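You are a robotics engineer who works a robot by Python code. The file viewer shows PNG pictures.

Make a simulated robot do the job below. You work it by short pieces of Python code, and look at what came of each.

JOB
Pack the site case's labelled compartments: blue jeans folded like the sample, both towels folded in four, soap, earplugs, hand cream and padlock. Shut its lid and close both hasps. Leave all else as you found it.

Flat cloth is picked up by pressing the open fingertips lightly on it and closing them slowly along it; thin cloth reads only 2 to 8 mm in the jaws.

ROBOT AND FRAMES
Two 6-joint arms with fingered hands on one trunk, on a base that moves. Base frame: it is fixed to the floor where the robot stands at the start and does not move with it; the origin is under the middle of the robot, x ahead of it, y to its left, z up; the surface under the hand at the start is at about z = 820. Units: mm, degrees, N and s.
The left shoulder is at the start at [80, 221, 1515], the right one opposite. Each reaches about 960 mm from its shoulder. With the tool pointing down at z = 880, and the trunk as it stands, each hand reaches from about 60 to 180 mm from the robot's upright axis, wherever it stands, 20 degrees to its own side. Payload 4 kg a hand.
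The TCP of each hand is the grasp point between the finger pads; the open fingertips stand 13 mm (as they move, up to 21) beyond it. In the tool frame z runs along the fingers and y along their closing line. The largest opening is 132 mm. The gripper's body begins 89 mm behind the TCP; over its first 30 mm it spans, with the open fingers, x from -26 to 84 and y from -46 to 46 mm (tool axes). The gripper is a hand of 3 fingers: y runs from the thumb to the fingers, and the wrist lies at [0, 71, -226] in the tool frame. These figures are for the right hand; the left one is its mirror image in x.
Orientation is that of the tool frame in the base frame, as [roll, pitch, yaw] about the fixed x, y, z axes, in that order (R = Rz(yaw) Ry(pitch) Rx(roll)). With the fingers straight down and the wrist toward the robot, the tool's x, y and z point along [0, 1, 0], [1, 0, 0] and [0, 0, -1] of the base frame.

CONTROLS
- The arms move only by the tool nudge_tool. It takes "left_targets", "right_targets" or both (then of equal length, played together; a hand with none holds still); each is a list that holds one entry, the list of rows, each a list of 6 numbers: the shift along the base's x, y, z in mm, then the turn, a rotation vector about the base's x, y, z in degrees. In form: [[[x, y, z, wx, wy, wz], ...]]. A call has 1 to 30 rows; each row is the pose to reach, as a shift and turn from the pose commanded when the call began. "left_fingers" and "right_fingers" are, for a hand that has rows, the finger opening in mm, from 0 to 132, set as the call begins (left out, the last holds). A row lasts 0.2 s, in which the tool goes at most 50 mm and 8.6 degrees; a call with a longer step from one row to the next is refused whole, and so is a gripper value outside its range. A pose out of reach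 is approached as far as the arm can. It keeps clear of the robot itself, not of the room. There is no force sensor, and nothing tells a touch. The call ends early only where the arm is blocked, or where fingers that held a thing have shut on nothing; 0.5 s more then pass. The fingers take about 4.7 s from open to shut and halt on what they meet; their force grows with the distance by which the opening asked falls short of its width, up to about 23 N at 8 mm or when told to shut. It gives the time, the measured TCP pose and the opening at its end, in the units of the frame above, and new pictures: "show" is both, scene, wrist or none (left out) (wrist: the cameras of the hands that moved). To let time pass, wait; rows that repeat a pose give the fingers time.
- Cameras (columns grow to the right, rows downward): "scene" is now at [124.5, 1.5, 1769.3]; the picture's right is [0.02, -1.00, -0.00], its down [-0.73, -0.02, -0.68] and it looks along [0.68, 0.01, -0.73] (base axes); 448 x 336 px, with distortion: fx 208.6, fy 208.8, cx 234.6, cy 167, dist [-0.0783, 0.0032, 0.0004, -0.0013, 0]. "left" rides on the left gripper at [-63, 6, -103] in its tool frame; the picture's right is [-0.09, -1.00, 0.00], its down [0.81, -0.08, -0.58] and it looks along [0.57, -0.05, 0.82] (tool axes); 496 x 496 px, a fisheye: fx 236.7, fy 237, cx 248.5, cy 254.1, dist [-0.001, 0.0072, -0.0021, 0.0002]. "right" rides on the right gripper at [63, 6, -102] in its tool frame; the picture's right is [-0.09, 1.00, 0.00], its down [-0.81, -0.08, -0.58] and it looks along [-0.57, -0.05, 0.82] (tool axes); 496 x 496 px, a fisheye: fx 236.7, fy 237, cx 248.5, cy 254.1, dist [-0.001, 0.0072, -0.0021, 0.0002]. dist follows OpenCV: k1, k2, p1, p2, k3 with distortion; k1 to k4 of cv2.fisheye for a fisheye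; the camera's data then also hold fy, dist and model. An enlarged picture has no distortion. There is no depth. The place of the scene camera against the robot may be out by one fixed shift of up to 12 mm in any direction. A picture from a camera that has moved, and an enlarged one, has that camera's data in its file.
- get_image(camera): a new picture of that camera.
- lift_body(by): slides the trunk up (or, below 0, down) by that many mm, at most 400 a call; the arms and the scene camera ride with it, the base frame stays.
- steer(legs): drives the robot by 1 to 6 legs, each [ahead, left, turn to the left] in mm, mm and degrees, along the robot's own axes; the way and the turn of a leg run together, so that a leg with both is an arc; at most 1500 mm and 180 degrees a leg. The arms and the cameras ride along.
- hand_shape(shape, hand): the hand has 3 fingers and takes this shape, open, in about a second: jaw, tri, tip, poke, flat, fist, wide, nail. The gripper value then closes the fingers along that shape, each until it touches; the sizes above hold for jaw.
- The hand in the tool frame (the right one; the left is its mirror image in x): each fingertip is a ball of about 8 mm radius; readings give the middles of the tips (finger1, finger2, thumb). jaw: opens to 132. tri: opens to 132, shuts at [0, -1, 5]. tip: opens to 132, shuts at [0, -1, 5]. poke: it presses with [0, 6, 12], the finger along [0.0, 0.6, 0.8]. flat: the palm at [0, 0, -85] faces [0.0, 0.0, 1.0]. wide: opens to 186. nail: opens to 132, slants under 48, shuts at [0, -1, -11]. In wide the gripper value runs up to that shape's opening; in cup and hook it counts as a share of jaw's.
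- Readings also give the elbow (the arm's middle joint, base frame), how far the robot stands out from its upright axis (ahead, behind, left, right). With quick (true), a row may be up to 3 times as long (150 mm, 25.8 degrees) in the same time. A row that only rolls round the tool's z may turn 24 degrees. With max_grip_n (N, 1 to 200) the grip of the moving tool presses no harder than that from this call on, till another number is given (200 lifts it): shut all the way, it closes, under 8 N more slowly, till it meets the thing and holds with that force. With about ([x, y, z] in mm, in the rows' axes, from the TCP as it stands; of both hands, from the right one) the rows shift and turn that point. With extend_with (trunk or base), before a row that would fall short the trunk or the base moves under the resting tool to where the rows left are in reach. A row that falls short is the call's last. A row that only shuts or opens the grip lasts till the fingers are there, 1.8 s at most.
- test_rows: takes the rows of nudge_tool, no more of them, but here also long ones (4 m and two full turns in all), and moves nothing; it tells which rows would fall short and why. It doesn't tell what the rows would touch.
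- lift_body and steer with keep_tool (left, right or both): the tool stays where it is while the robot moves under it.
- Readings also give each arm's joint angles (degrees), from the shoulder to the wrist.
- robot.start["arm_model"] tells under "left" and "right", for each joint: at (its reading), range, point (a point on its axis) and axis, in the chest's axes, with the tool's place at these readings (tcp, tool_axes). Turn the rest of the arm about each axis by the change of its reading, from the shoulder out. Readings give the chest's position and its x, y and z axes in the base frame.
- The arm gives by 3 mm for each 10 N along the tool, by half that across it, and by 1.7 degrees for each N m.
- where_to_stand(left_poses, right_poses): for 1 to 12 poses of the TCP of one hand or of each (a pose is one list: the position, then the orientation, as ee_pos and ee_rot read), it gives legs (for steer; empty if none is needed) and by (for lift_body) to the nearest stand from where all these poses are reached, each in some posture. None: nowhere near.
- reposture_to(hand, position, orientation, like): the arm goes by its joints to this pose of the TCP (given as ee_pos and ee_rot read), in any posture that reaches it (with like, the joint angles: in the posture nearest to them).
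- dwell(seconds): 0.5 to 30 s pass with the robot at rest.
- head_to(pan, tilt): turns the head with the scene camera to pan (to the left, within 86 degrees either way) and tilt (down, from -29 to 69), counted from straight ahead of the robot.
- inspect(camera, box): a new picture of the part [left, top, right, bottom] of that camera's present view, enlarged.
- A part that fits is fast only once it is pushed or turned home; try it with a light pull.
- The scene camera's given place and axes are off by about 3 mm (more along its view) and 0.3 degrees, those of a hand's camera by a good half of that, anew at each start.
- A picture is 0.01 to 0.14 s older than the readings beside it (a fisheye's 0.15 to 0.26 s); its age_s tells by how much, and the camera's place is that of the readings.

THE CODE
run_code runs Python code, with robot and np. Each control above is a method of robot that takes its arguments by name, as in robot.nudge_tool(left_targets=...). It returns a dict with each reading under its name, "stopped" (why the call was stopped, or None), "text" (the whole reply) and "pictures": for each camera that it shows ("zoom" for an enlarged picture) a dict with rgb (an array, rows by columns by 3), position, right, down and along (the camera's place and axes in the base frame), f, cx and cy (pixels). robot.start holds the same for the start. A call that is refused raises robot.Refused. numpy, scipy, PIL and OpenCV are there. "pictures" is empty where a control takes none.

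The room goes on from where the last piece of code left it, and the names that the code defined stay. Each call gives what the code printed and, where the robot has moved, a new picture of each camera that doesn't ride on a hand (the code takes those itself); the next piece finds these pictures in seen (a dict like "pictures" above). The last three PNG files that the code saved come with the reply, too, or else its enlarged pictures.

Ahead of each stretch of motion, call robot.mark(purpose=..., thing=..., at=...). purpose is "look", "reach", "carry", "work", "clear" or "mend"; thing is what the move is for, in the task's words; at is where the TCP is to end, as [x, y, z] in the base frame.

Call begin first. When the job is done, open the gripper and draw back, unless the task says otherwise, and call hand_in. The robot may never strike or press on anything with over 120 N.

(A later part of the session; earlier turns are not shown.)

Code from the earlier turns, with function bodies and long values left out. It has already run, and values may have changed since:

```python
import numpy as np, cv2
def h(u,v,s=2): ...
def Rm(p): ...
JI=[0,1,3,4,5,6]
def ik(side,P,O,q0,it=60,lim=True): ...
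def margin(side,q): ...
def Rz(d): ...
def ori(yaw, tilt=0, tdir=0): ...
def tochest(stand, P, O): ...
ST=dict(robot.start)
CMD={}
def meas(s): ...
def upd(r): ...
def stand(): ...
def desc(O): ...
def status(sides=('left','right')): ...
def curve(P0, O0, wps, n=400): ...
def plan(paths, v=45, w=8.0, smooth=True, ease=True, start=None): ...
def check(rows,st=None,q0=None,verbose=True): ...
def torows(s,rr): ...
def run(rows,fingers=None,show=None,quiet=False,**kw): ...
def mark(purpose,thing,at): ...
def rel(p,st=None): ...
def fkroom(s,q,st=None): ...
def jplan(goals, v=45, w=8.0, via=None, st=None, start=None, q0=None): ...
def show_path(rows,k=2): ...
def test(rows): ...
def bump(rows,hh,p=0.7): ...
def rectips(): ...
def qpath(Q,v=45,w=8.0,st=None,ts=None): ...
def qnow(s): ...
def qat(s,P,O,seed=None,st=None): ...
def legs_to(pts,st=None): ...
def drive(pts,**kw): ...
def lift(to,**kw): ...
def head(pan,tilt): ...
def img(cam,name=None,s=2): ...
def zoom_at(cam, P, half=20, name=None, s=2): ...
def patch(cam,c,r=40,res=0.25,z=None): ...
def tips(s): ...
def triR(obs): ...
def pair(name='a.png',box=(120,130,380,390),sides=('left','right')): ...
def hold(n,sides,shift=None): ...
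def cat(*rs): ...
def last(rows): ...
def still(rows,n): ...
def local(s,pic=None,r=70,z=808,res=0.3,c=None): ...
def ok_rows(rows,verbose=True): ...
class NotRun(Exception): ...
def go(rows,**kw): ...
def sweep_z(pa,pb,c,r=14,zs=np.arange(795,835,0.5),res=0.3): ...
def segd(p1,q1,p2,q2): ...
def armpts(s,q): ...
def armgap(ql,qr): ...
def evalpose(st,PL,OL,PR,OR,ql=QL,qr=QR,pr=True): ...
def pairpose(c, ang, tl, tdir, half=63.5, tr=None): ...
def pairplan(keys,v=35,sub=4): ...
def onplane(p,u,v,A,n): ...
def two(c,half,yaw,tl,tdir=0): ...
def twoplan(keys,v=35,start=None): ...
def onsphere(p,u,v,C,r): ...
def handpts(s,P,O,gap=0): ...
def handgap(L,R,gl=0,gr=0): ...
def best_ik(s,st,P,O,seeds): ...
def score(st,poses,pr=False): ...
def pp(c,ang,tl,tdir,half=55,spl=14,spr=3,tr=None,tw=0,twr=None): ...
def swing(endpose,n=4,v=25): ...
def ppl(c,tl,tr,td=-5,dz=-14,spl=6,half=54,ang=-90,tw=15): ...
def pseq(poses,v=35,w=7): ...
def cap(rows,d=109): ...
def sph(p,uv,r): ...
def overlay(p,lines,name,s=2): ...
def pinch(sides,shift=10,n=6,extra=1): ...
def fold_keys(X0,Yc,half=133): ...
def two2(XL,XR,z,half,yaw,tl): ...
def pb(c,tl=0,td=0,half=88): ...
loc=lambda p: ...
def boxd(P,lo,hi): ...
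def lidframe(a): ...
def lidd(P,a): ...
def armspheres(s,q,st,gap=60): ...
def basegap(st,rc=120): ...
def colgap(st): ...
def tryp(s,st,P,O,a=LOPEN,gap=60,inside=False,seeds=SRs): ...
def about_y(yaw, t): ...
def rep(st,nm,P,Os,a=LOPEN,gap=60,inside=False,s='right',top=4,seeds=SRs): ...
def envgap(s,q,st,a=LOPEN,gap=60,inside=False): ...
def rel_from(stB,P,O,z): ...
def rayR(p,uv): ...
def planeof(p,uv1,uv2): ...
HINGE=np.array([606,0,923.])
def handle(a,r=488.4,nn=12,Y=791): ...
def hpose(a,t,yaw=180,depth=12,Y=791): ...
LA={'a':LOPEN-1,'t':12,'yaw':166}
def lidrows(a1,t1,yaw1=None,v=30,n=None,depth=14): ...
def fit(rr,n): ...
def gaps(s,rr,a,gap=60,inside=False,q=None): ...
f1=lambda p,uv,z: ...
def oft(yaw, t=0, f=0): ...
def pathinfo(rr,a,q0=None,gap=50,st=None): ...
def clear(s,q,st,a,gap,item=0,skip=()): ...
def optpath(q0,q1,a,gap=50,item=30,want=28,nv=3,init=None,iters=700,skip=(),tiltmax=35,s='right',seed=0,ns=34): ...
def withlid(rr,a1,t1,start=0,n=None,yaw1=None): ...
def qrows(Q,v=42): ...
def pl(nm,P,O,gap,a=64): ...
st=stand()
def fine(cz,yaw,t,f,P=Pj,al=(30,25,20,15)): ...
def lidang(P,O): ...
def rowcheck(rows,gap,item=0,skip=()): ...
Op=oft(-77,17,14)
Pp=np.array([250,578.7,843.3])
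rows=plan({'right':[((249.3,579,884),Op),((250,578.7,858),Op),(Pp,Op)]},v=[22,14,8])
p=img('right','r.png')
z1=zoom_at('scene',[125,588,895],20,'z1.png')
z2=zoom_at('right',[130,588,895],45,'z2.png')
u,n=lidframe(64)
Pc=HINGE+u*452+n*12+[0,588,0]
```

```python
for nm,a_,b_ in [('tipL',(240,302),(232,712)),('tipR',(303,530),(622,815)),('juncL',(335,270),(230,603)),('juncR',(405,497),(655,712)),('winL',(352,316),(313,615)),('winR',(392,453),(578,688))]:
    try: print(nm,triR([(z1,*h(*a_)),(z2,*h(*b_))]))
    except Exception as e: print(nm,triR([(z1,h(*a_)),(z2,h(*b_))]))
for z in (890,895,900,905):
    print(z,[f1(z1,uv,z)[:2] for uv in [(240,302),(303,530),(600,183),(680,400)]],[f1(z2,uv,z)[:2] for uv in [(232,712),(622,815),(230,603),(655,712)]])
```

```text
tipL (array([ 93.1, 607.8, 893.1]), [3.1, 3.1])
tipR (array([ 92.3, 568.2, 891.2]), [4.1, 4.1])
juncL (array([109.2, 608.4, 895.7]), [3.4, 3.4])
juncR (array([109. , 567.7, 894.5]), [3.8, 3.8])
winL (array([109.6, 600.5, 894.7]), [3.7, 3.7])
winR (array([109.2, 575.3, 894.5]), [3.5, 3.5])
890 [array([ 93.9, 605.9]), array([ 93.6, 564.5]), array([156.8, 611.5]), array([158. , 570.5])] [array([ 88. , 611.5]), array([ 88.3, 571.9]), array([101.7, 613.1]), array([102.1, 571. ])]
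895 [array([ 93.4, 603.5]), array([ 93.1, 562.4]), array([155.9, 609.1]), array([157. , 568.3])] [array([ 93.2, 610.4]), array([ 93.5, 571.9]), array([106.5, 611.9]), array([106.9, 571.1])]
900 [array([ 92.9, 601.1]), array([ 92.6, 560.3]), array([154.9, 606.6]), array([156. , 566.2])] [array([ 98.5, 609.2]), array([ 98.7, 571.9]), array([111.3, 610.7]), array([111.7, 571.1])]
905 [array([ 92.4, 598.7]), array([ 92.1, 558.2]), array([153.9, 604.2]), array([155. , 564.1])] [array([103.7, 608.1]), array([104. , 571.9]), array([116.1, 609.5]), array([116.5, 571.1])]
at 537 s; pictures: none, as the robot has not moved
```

```python
def tipoff(gap): return np.array([0,gap/2+8,5.])   # middle between the two fingertips, tool frame
def hasp_pose(Y,ang,phi,t,gap=50,rad=48,off=11,roll=0):
    a=np.radians(ang); e=np.array([-np.cos(a),0,np.sin(a)]); m=np.array([-np.sin(a),0,-np.cos(a)])  # along the hasp; its outer side
    C=np.array([154,Y,892.])+e*rad+m*off; O=ori(180+phi,t,phi)@Rz(roll)
    return C-O@tipoff(gap),O
qL=ST['left_joint angles']
P,O=hpose(0,80,176,14); q0L,e=ik('left',*tochest(st,P,O),[2,20,0,86,111,-75,97],it=200); print('shut',q0L[JI].round(),e,P.round())
for cz in (1330,1280,1230):
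  s2=(st[0],st[1],st[2],cz)
  for Y,phis in ((591,(0,15)),(990,(20,35,45,55))):
    for phi in phis:
        for t in (60,70,80,90):
            out=[]
            for ang,off in ((0,28),(90,11)):
                P,O=hasp_pose(Y,ang,phi,t,off=off); q,e=ik('left',*tochest(s2,P,O),q0L,it=150)
                out.append((q[JI].round().astype(int).tolist(),round(margin('left',q))) if e<0.5 else None)
            if all(out) and (Y==990 or cz==1330): print(cz,Y,phi,t,out)
```

```text
shut [  4.  21.  60. 121. -88.  74.] 0.00018792748739631342 [131. 791. 933.]
1330 591 0 60 [([-1, -13, 107, 99, -73, 92], 40), ([-8, -10, 117, 93, -65, 105], 30)]
1330 591 0 70 [([1, -13, 101, 111, -77, 83], 38), ([-6, -11, 112, 107, -67, 94], 35)]
1330 591 0 80 [([2, -11, 93, 122, -83, 76], 32), ([-5, -12, 106, 120, -70, 83], 41)]
1330 591 0 90 [([1, -9, 84, 132, -90, 69], 25), ([-6, -11, 98, 132, -76, 75], 32)]
1330 591 15 60 [([-6, -20, 113, 100, -54, 87], 34), ([-14, -17, 124, 88, -45, 104], 23)]
1330 591 15 70 [([-4, -21, 107, 116, -59, 73], 40), ([-12, -19, 119, 108, -47, 85], 28)]
1330 591 15 80 [([-3, -20, 99, 129, -67, 63], 35), ([-11, -20, 112, 126, -53, 69], 35)]
1330 591 15 90 [([-4, -17, 90, 139, -77, 54], 25), ([-12, -19, 105, 140, -62, 57], 24)]
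1330 990 35 60 [([3, 35, 45, 114, -47, 66], 43), ([-1, 34, 59, 102, -39, 83], 57)]
1330 990 35 70 [([4, 37, 34, 130, -58, 50], 32), ([0, 33, 54, 122, -45, 65], 42)]
1330 990 45 60 [([0, 29, 54, 119, -34, 62], 45), ([-4, 30, 66, 101, -26, 83], 63)]
1330 990 45 70 [([0, 30, 47, 138, -45, 44], 26), ([-4, 28, 62, 129, -32, 56], 35)]
1330 990 45 80 [([0, 35, 30, 150, -62, 31], 14), ([-3, 29, 54, 147, -45, 39], 17)]
1330 990 55 60 [([-4, 26, 59, 133, -21, 48], 31), ([-8, 27, 70, 103, -12, 79], 61)]
1330 990 55 70 [([-4, 26, 53, 153, -35, 28], 11), ([-7, 26, 66, 147, -22, 35], 17)]
1330 990 55 80 [([-4, 29, 40, 162, -53, 19], 2), ([-7, 26, 59, 162, -37, 21], 2)]
1280 990 20 60 [([6, 44, 37, 106, -64, 75], 35), ([3, 43, 52, 99, -57, 89], 50)]
1280 990 20 70 [([7, 49, 20, 120, -73, 59], 18), ([4, 42, 46, 114, -61, 77], 44)]
1280 990 35 60 [([3, 32, 57, 105, -44, 79], 55), ([-1, 34, 67, 92, -38, 96], 65)]
1280 990 35 70 [([4, 32, 51, 123, -50, 63], 41), ([0, 32, 64, 113, -41, 76], 51)]
1280 990 35 80 [([4, 35, 40, 137, -62, 49], 27), ([0, 32, 58, 132, -49, 59], 32)]
1280 990 45 60 [([0, 28, 65, 105, -30, 78], 59), ([-4, 30, 73, 84, -26, 102], 70)]
1280 990 45 70 [([0, 27, 60, 129, -37, 55], 35), ([-4, 28, 71, 116, -28, 70], 48)]
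1280 990 45 80 [([0, 28, 51, 145, -50, 40], 19), ([-3, 27, 65, 140, -37, 48], 24)]
1280 990 45 90 [([0, 34, 34, 155, -68, 30], 9), ([-3, 29, 55, 154, -51, 35], 10)]
1280 990 55 60 [([-4, 25, 69, 110, -17, 72], 54), ([-8, 28, 77, 67, -13, 115], 57)]
1280 990 55 70 [([-4, 24, 65, 144, -27, 38], 20), ([-7, 26, 74, 130, -15, 53], 34)]
1280 990 55 80 [([-4, 25, 57, 159, -42, 25], 5), ([-7, 25, 69, 157, -29, 27], 7)]
1230 990 20 60 [([6, 41, 50, 101, -61, 86], 48), ([3, 43, 59, 94, -57, 99], 57)]
1230 990 20 70 [([7, 42, 43, 115, -66, 74], 41), ([4, 41, 56, 109, -58, 87], 54)]
1230 990 20 80 [([7, 45, 29, 127, -75, 62], 27), ([4, 41, 50, 124, -63, 74], 40)]
1230 990 35 60 [([3, 32, 66, 95, -42, 92], 64), ([-1, 35, 73, 82, -39, 108], 64)]
1230 990 35 70 [([4, 30, 62, 115, -46, 74], 49), ([0, 33, 71, 104, -38, 88], 60)]
1230 990 35 80 [([4, 31, 55, 132, -54, 59], 32), ([0, 31, 67, 126, -43, 68], 38)]
1230 990 35 90 [([4, 34, 42, 145, -67, 47], 19), ([0, 32, 59, 142, -53, 53], 22)]
1230 990 45 60 [([0, 28, 73, 91, -29, 95], 71), ([-4, 32, 79, 69, -27, 118], 54)]
1230 990 45 70 [([0, 26, 70, 119, -33, 68], 45), ([-4, 29, 78, 102, -25, 87], 62)]
1230 990 45 80 [([0, 26, 63, 139, -42, 49], 25), ([-3, 27, 73, 132, -31, 58], 32)]
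1230 990 45 90 [([0, 28, 53, 153, -57, 36], 11), ([-3, 28, 66, 150, -43, 40], 14)]
1230 990 55 60 [([-4, 25, 77, 82, -16, 101], 70), ([-8, 30, 82, 44, -17, 139], 33)]
1230 990 55 70 [([-4, 23, 74, 131, -20, 53], 33), ([-7, 27, 81, 101, -12, 83], 63)]
1230 990 55 80 [([-4, 23, 68, 154, -33, 31], 10), ([-7, 25, 77, 149, -21, 36], 15)]
1230 990 55 90 [([-4, 25, 58, 164, -49, 21], 0), ([-7, 25, 70, 164, -36, 21], 0)]
at 537 s; pictures: none, as the robot has not moved
```

```python
q0=qnow('right'); print(q0.round()); rng=np.random.default_rng(1)
def pcost(q):
    d=min(clear('right',q,st,a,60)[0] for a in (0,8,16,25,35,45,55,64)); m=min(margin('right',q),q[1]+20)
    P,O=fkroom('right',q,st)
    return ((q-q0)**2).sum()*0.2+np.linalg.norm(P-CMD['right'][0])*0.5+3*max(0,45-d)**2+10*max(0,6-m)**2,d,m,P
best=np.array([25,-5,0,140,0,-95,162.]); bc=pcost(best)[0]
for i in range(1500):
    q=best.copy(); q[JI]+=rng.normal(0,4*(1-i/1500)+0.4,6)*(rng.random(6)<0.5); c=pcost(q)[0]
    if c<bc: best,bc=q,c
print(best.round(),pcost(best)); qpark=best
Qk=optpath(q0,qpark,64,gap=60,item=0,nv=1,iters=300)
```

```text
[-20.  -5.   0. 137.  -2. -82. 166.]
[ 25. -15.   0. 142. -17. -99. 167.] (np.float64(722.1805836057233), np.float64(44.30816765691225), np.float64(5.30829765792882), array([452.2, 330.4, 911.7]))
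cost 139 clearance 28 margin 5 ends 46 63
   [-20.  -5. 137.  -2. -82. 166.] [222. 585. 950.] tilt 15
   [   0.   -1.  142.  -19. -109.  164.] [390. 458. 977.] tilt 23
   [ 25. -15. 142. -17. -99. 167.] [452. 330. 912.] tilt 24
at 537 s; pictures: none, as the robot has not moved
```

```python
rr=qrows(Qk,v=42); print(len(rr))
lr,nx=lidrows(1.5,80,v=27); print(len(lr))
for start in (5,6,7):
    rows={'left':[CMD['left']]*start+lr}; rows['right']=fit(rr,len(rows['left'])); rowcheck({k:v[:14] for k,v in rows.items()},66)
rows={'left':[CMD['left']]*6+lr}; rows['right']=fit(rr,len(rows['left'])); print(ok_rows(rows),len(rows['left']))
```

```text
10
21
[(64, 40), (64, 34), (64, 31), (64, 38), (64, 46), (62, 35), (60, 27), (58, 30), (55, 38), (52, 54), (49, 48), (45, 45), (42, 45), (38, 45)]
[(64, 40), (64, 34), (64, 31), (64, 38), (64, 46), (64, 35), (62, 27), (60, 30), (58, 47), (55, 61), (52, 54), (49, 48), (45, 45), (42, 45)]
[(64, 40), (64, 34), (64, 31), (64, 38), (64, 46), (64, 35), (64, 27), (62, 30), (60, 47), (58, 62), (55, 61), (52, 54), (49, 48), (45, 45)]
  left 27 rows; margin 28 at 26 [  4.  20.  63. 121. -87.  76.] err 0.0 at 17 elbow z 989 dq 5 end [  4.  20.  63. 121. -87.  76.]
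  right 27 rows; margin 5 at 5 [   2.   -1.  142.  -19. -109.  164.] err 0.0 at 9 elbow z 954 dq 6 end [ 25. -15. 142. -17. -99. 167.]
True 27
at 537 s; pictures: scene
```

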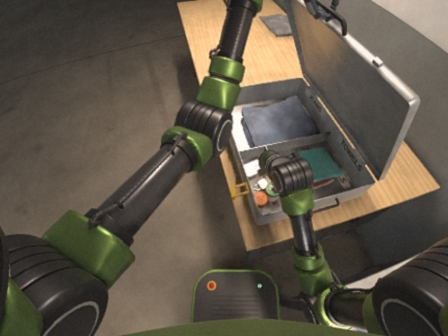

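```python
z=zoom_at('scene',[400,800,840],85,'z1.png')
z=zoom_at('right',[440,650,830],130,'z2.png')
z=zoom_at('right',[400,930,830],90,'z3.png')
```

```text
at 537 s; pictures: z1.png, z2.png, z3.png
```

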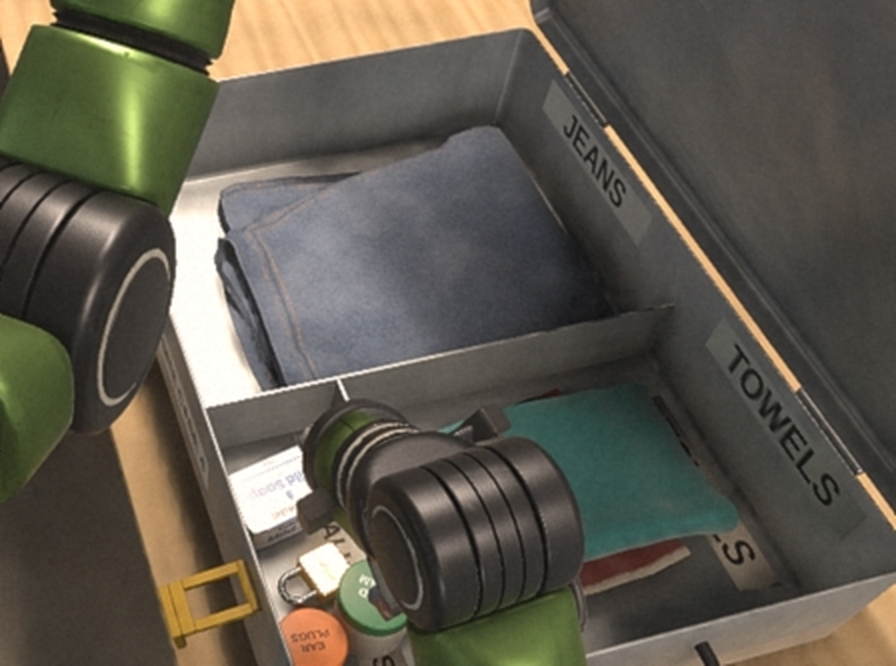

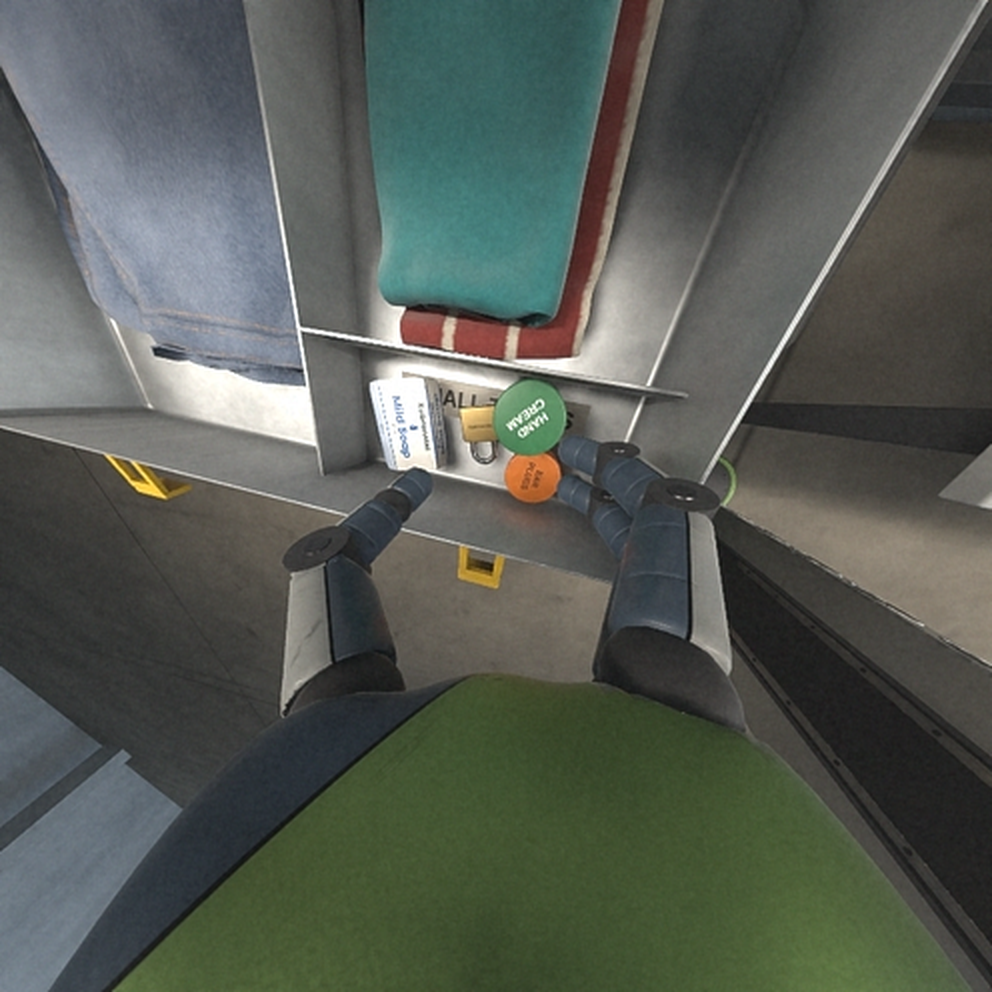

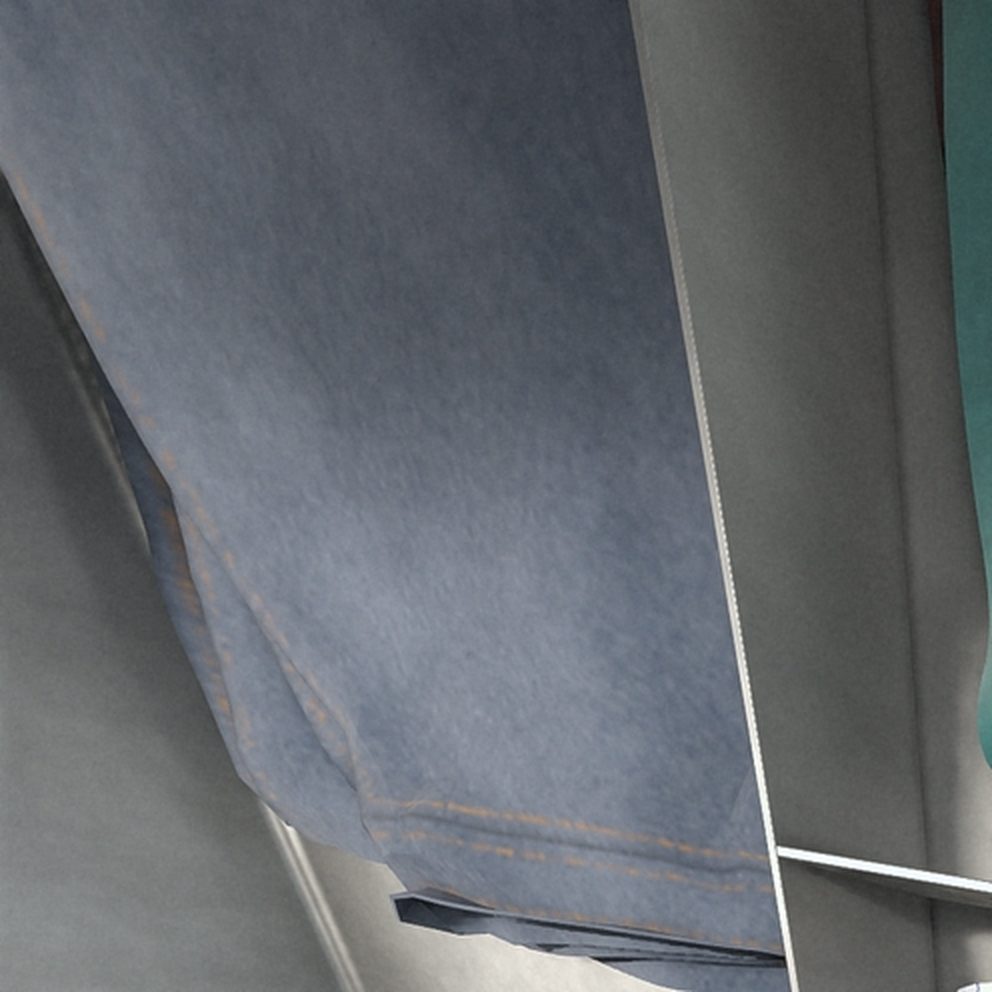

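```python
mark('work','lid of the site case',rows['left'][-1][0])
r=go(rows); LA.update(nx)
p=img('left','l.png')
z=zoom_at('scene',[160,560,920],36,'z1.png')
```

```text
left 27 rows; margin 28 at 26 [  4.  20.  63. 121. -87.  76.] err 0.0 at 17 elbow z 989 dq 5 end [  4.  20.  63. 121. -87.  76.]
  right 27 rows; margin 5 at 5 [   2.   -1.  142.  -19. -109.  164.] err 0.0 at 9 elbow z 954 dq 6 end [ 25. -15. 142. -17. -99. 167.]
t 543.1 stand [  -2.9  169.9   74.9 1330.4] stopped None
  left [133.7 790.5 948.1] yaw 157 tilt 80 dir 0 gap 0.0 off [ 1.8 -0.5  2.8] q [  4.  19.  65. 121. -86.  76.]
  right [451.3 329.6 911.4] yaw -133 tilt 24 dir -76 gap 66.9 off [-0.9 -0.9 -0.3] q [ 26. -16. 143. -16. -99. 166.]
at 543 s; pictures: scene, l.png, z1.png
```

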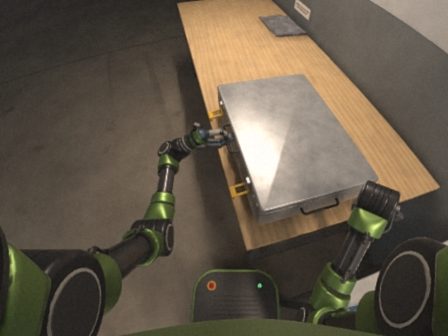

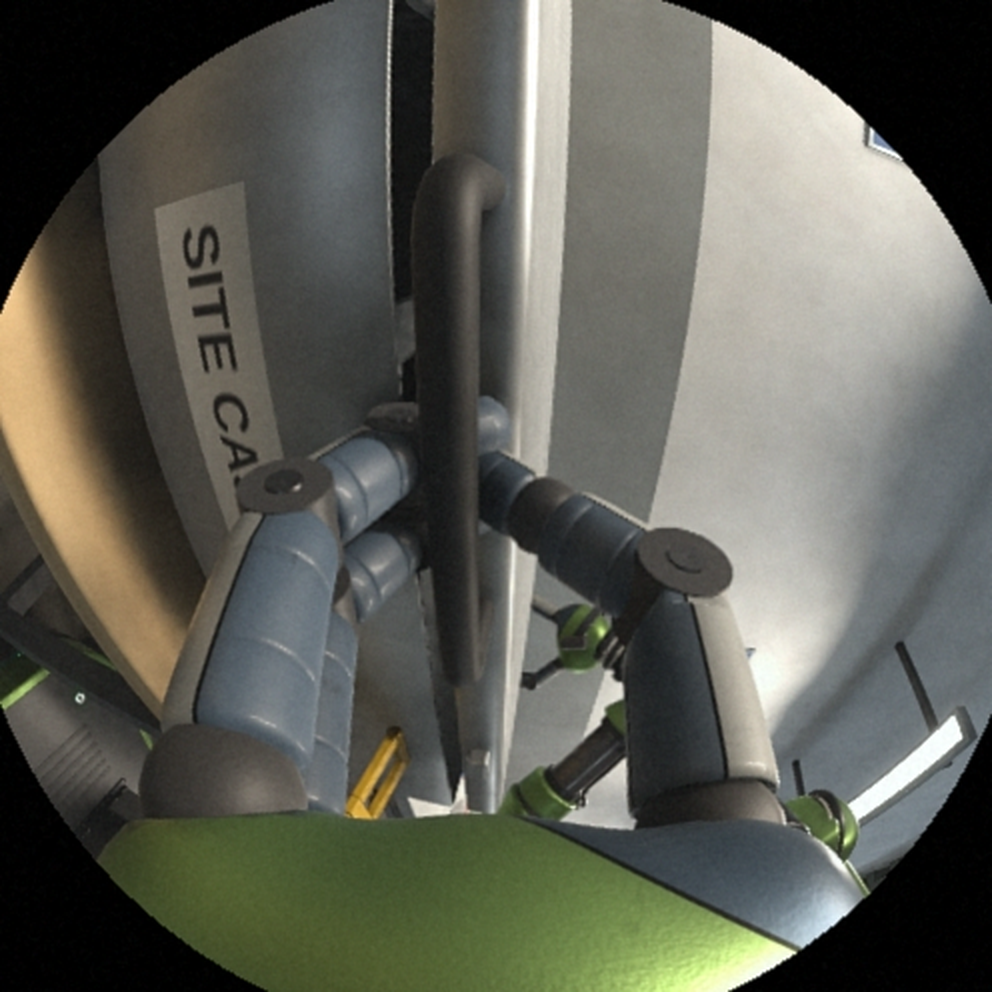

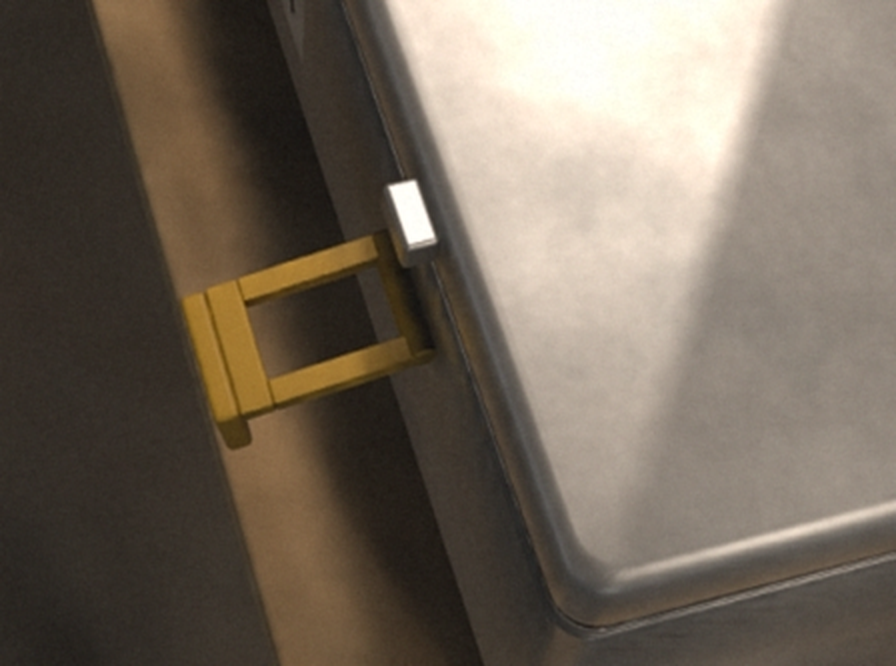

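```python
pL=p
for nm,uv in [('rim',(389,100)),('lid bottom',(434,100)),('lid top',(535,100)),('rim',(392,260)),('bottom wall',(103,250))]:
    print(nm,onplane(pL,*h(*uv),[156.5,0,0],np.array([1.,0,0])).round(1))
z=zoom_at('left',[150,880,925],50,'z1.png')
z2=zoom_at('scene',[130,990,900],20,'z2.png')
```

```text
rim [156.5 887.3 914.2]
lid bottom [156.5 885.8 926.3]
lid top [156.5 884.8 951.3]
rim [156.5 842.1 914.5]
bottom wall [156.5 862.9 791.4]
at 543 s; pictures: z1.png, z2.png
```

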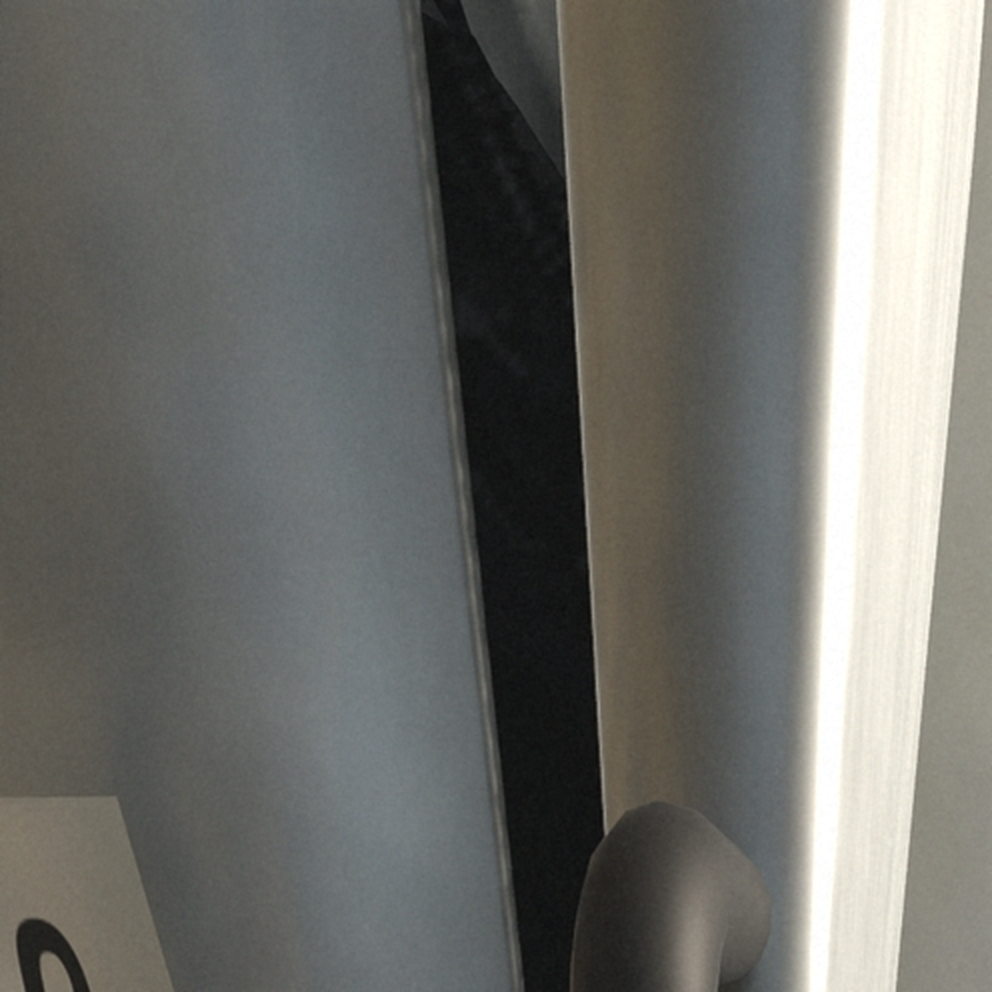

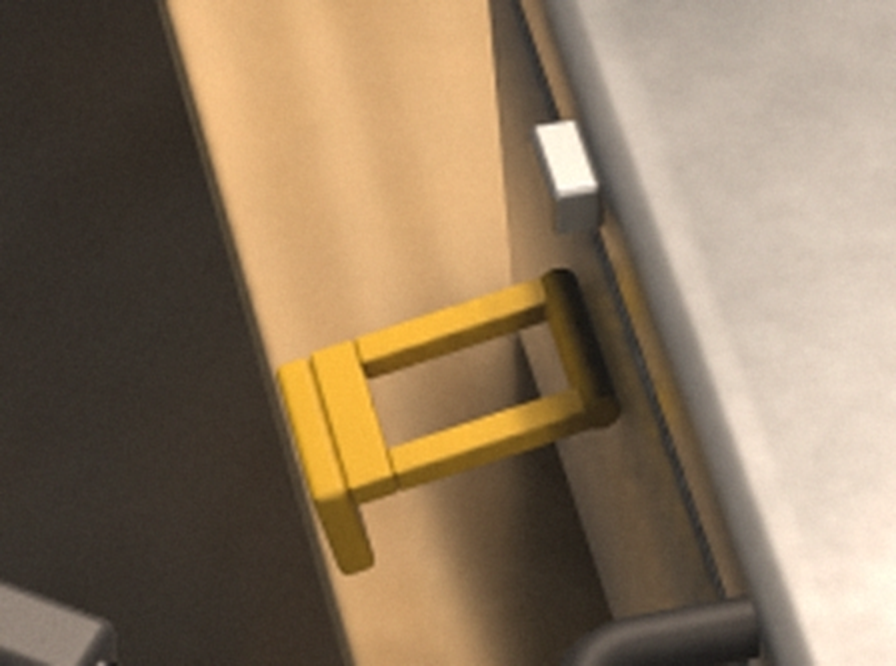

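```python
p=img('left','l.png'); pL=p
print(meas('left')[0], Rm(p['position']))
for nm,uv in [('rim',(470,500)),('lid bottom',(586,500)),('lid top',(835,500))]:
    print(nm,onplane(z,*h(*uv),[156.5,0,0],np.array([1.,0,0])).round(1))
z3=zoom_at('left',[125,591,895],30,'z3.png')
for zz in (890,895,900): print(zz,[f1(z2,uv,zz)[:2] for uv in [(279,372),(316,500),(555,270),(610,405)]])
```

```text
[133.7 790.5 948.1] [ 32.8 852.7 964.3]
rim [156.5 892.1 914.6]
lid bottom [156.5 891.8 926.2]
lid top [156.5 891.  949.9]
890 [array([  93.1, 1001.5]), array([ 93.2, 962.9]), array([ 156.4, 1016.3]), array([158.4, 973.7])]
895 [array([ 92.6, 996.2]), array([ 92.7, 957.8]), array([ 155.4, 1010.9]), array([157.4, 968.6])]
900 [array([ 92.1, 990.9]), array([ 92.2, 952.8]), array([ 154.5, 1005.4]), array([156.4, 963.5])]
at 543 s; pictures: l.png, z3.png
```

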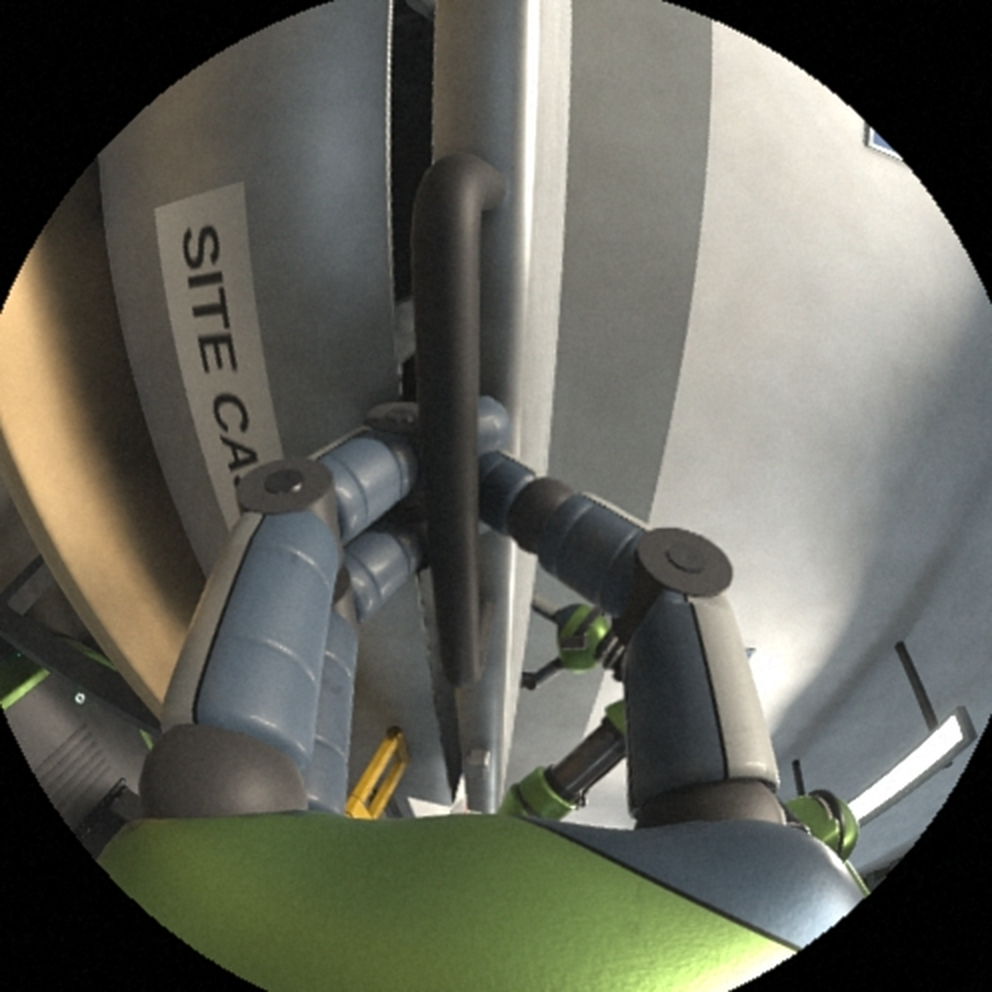

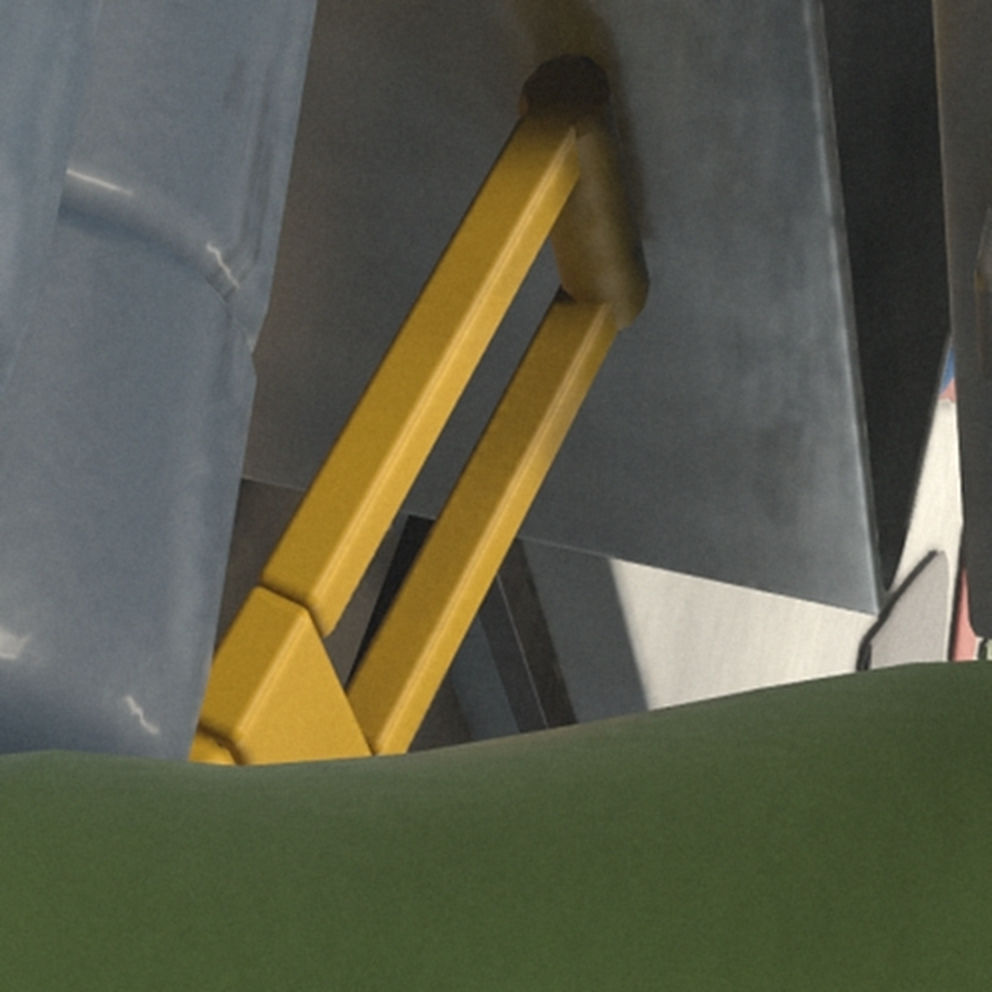

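```python
zs=zoom_at('scene',[135,591,910],20,'z1.png')
z4=zoom_at('left',[150,591,935],22,'z4.png')
print('scene cam',Rm(zs['position']),'left',Rm(z3['position']))
for Y in (605,611.5,618):
  for nm,uv in [('hinge end',(565,90)),('junction top',(308,612)),('junction bottom',(262,586)),('lip start top',(238,752))]:
    print(Y,nm,onplane(z3,*h(*uv),[0,Y,0],np.array([0,1.,0])).round(1))
```

```text
scene cam [  24.9  276.9 1569.1] left [ 32.8 852.7 964.3]
605 hinge end [151.3 605.  889.2]
605 junction top [104.6 605.  883.9]
605 junction bottom [105.7 605.  879.1]
605 lip start top [ 94.3 605.  882.6]
611.5 hinge end [148.2 611.5 891.2]
611.5 junction top [102.7 611.5 886. ]
611.5 junction bottom [103.7 611.5 881.4]
611.5 lip start top [ 92.7 611.5 884.8]
618 hinge end [145.1 618.  893.1]
618 junction top [100.8 618.  888.1]
618 junction bottom [101.8 618.  883.6]
618 lip start top [ 91.1 618.  886.9]
at 543 s; pictures: z1.png, z4.png
```

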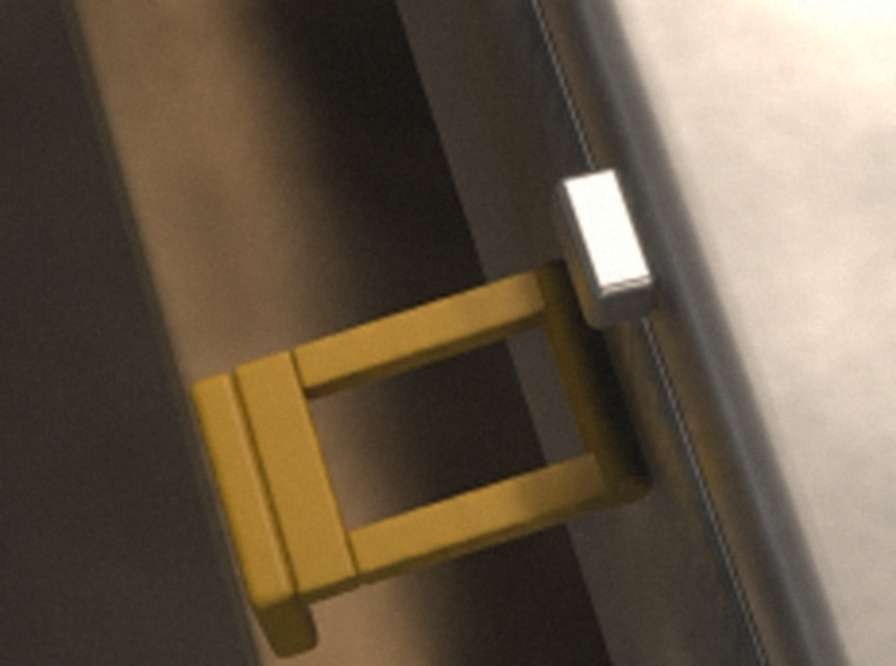

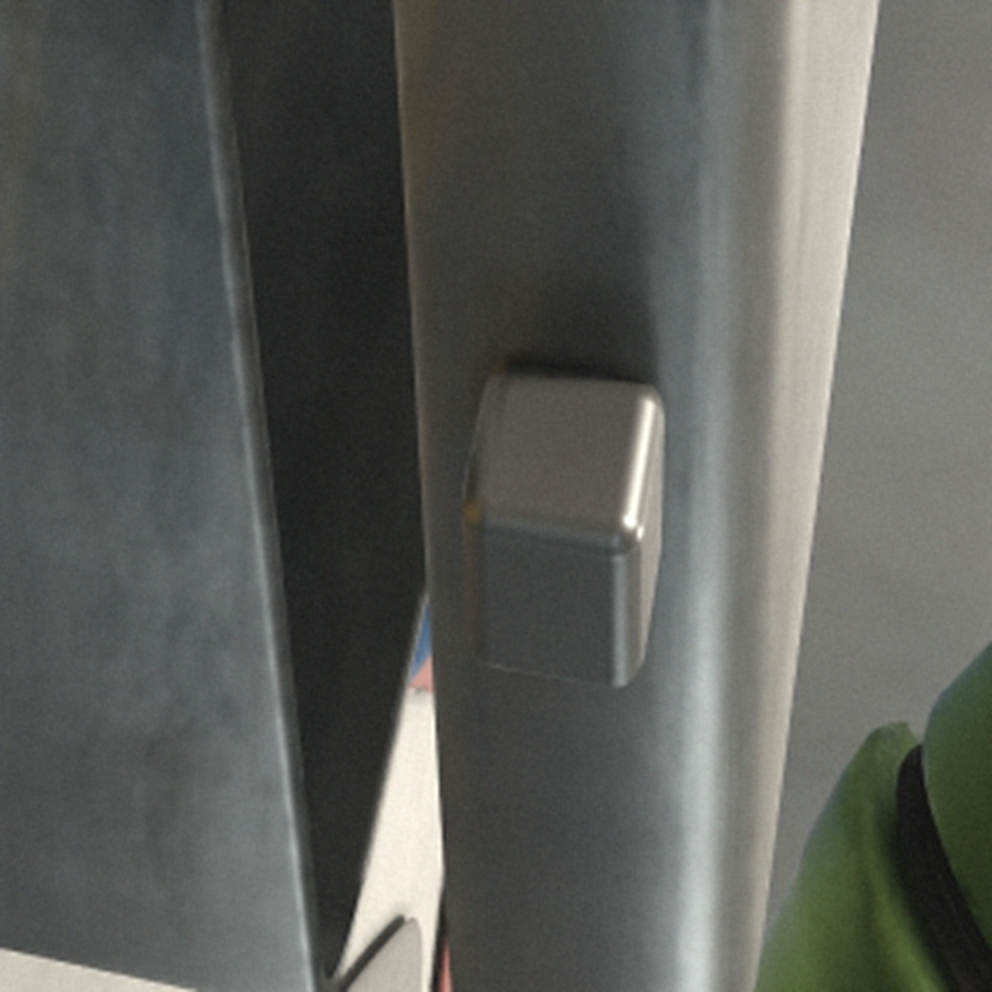

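```python
def T(p1,a,p2,b): 
    P,e=triR([(p1,*h(*a)),(p2,*h(*b))]); return P.round(1),e
print('junction L',T(zs,(292,352),z3,(308,612)))
print('lipstart L',T(zs,(232,371),z3,(238,752)))
print('hinge end L',T(zs,(552,270),z3,(565,90)))
print('hinge end R',T(zs,(632,490),z3,(612,295)))
print('block top front L',T(zs,(562,182),z4,(630,535)))
print('block top back L',T(zs,(612,170),z4,(660,392)))
print('block top front R',T(zs,(600,292),z4,(630,683)))
print('right+left junction',T(z2r,(230,603),z3,(308,612)) if 'z2r' in globals() else '')
for Y in (602,):
  for nm,uv in [('block top front',(630,535)),('block bottom front',(470,515)),('block top back',(660,392)),('block bottom back',(495,370))]:
    print(Y,nm,onplane(z4,*h(*uv),[0,Y,0],np.array([0,1.,0])).round(1))
for X in (150,152,154,156):
    print(X,[onplane(z4,*h(*uv),[X,0,0],np.array([1.,0,0])).round(1) for uv in [(255,400),(415,400)]])
```

```text
junction L (array([107.4, 608.4, 885.6]), [3.8, 3.8])
lipstart L (array([ 97.2, 608.5, 884.3]), [3.7, 3.7])
hinge end L (array([152.9, 608.7, 891.1]), [3.2, 3.2])
hinge end R (array([153. , 566.9, 891.7]), [3.8, 3.8])
block top front L (array([148.4, 596.3, 945.2]), [3.1, 3.1])
block top back L (array([157. , 596.4, 945.3]), [2.6, 2.6])
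block top front R (array([148.1, 576.4, 945.4]), [3.4, 3.4])
right+left junction 
602 block top front [142.7 602.  944.6]
602 block bottom front [142.  602.  934.3]
602 block top back [151.7 602.  944.8]
602 block bottom back [151.1 602.  933.9]
150 [array([150. , 594.1, 917.5]), array([150. , 598.3, 928.7])]
152 [array([152. , 589.7, 916.7]), array([152. , 593.9, 928.1])]
154 [array([154. , 585.3, 915.9]), array([154. , 589.6, 927.5])]
156 [array([156. , 580.8, 915.1]), array([156. , 585.3, 926.9])]
at 543 s; pictures: none, as the robot has not moved
```

```python
lr,nx=lidrows(-0.05,80,n=3)
mark('work','lid of the site case',lr[-1][0])
r=go({'left':lr}); LA.update(nx)
p=img('left','l.png')
z4=zoom_at('left',[150,591,925],22,'z4.png')
z=zoom_at('left',[150,880,920],50,'z1.png')
```

```text
left 3 rows; margin 27 at 2 [  4.  21.  59. 121. -88.  73.] err 0.0 at 2 elbow z 994 dq 4 end [  4.  21.  59. 121. -88.  73.]
t 544.0 stand [  -2.9  169.9   74.9 1330.5] stopped None
  left [133.  790.7 937.6] yaw 156 tilt 80 dir 0 gap 0.0 off [ 1.6 -0.3  5.5] q [  4.  20.  62. 121. -87.  74.]
at 544 s; pictures: scene, l.png, z4.png, z1.png
```

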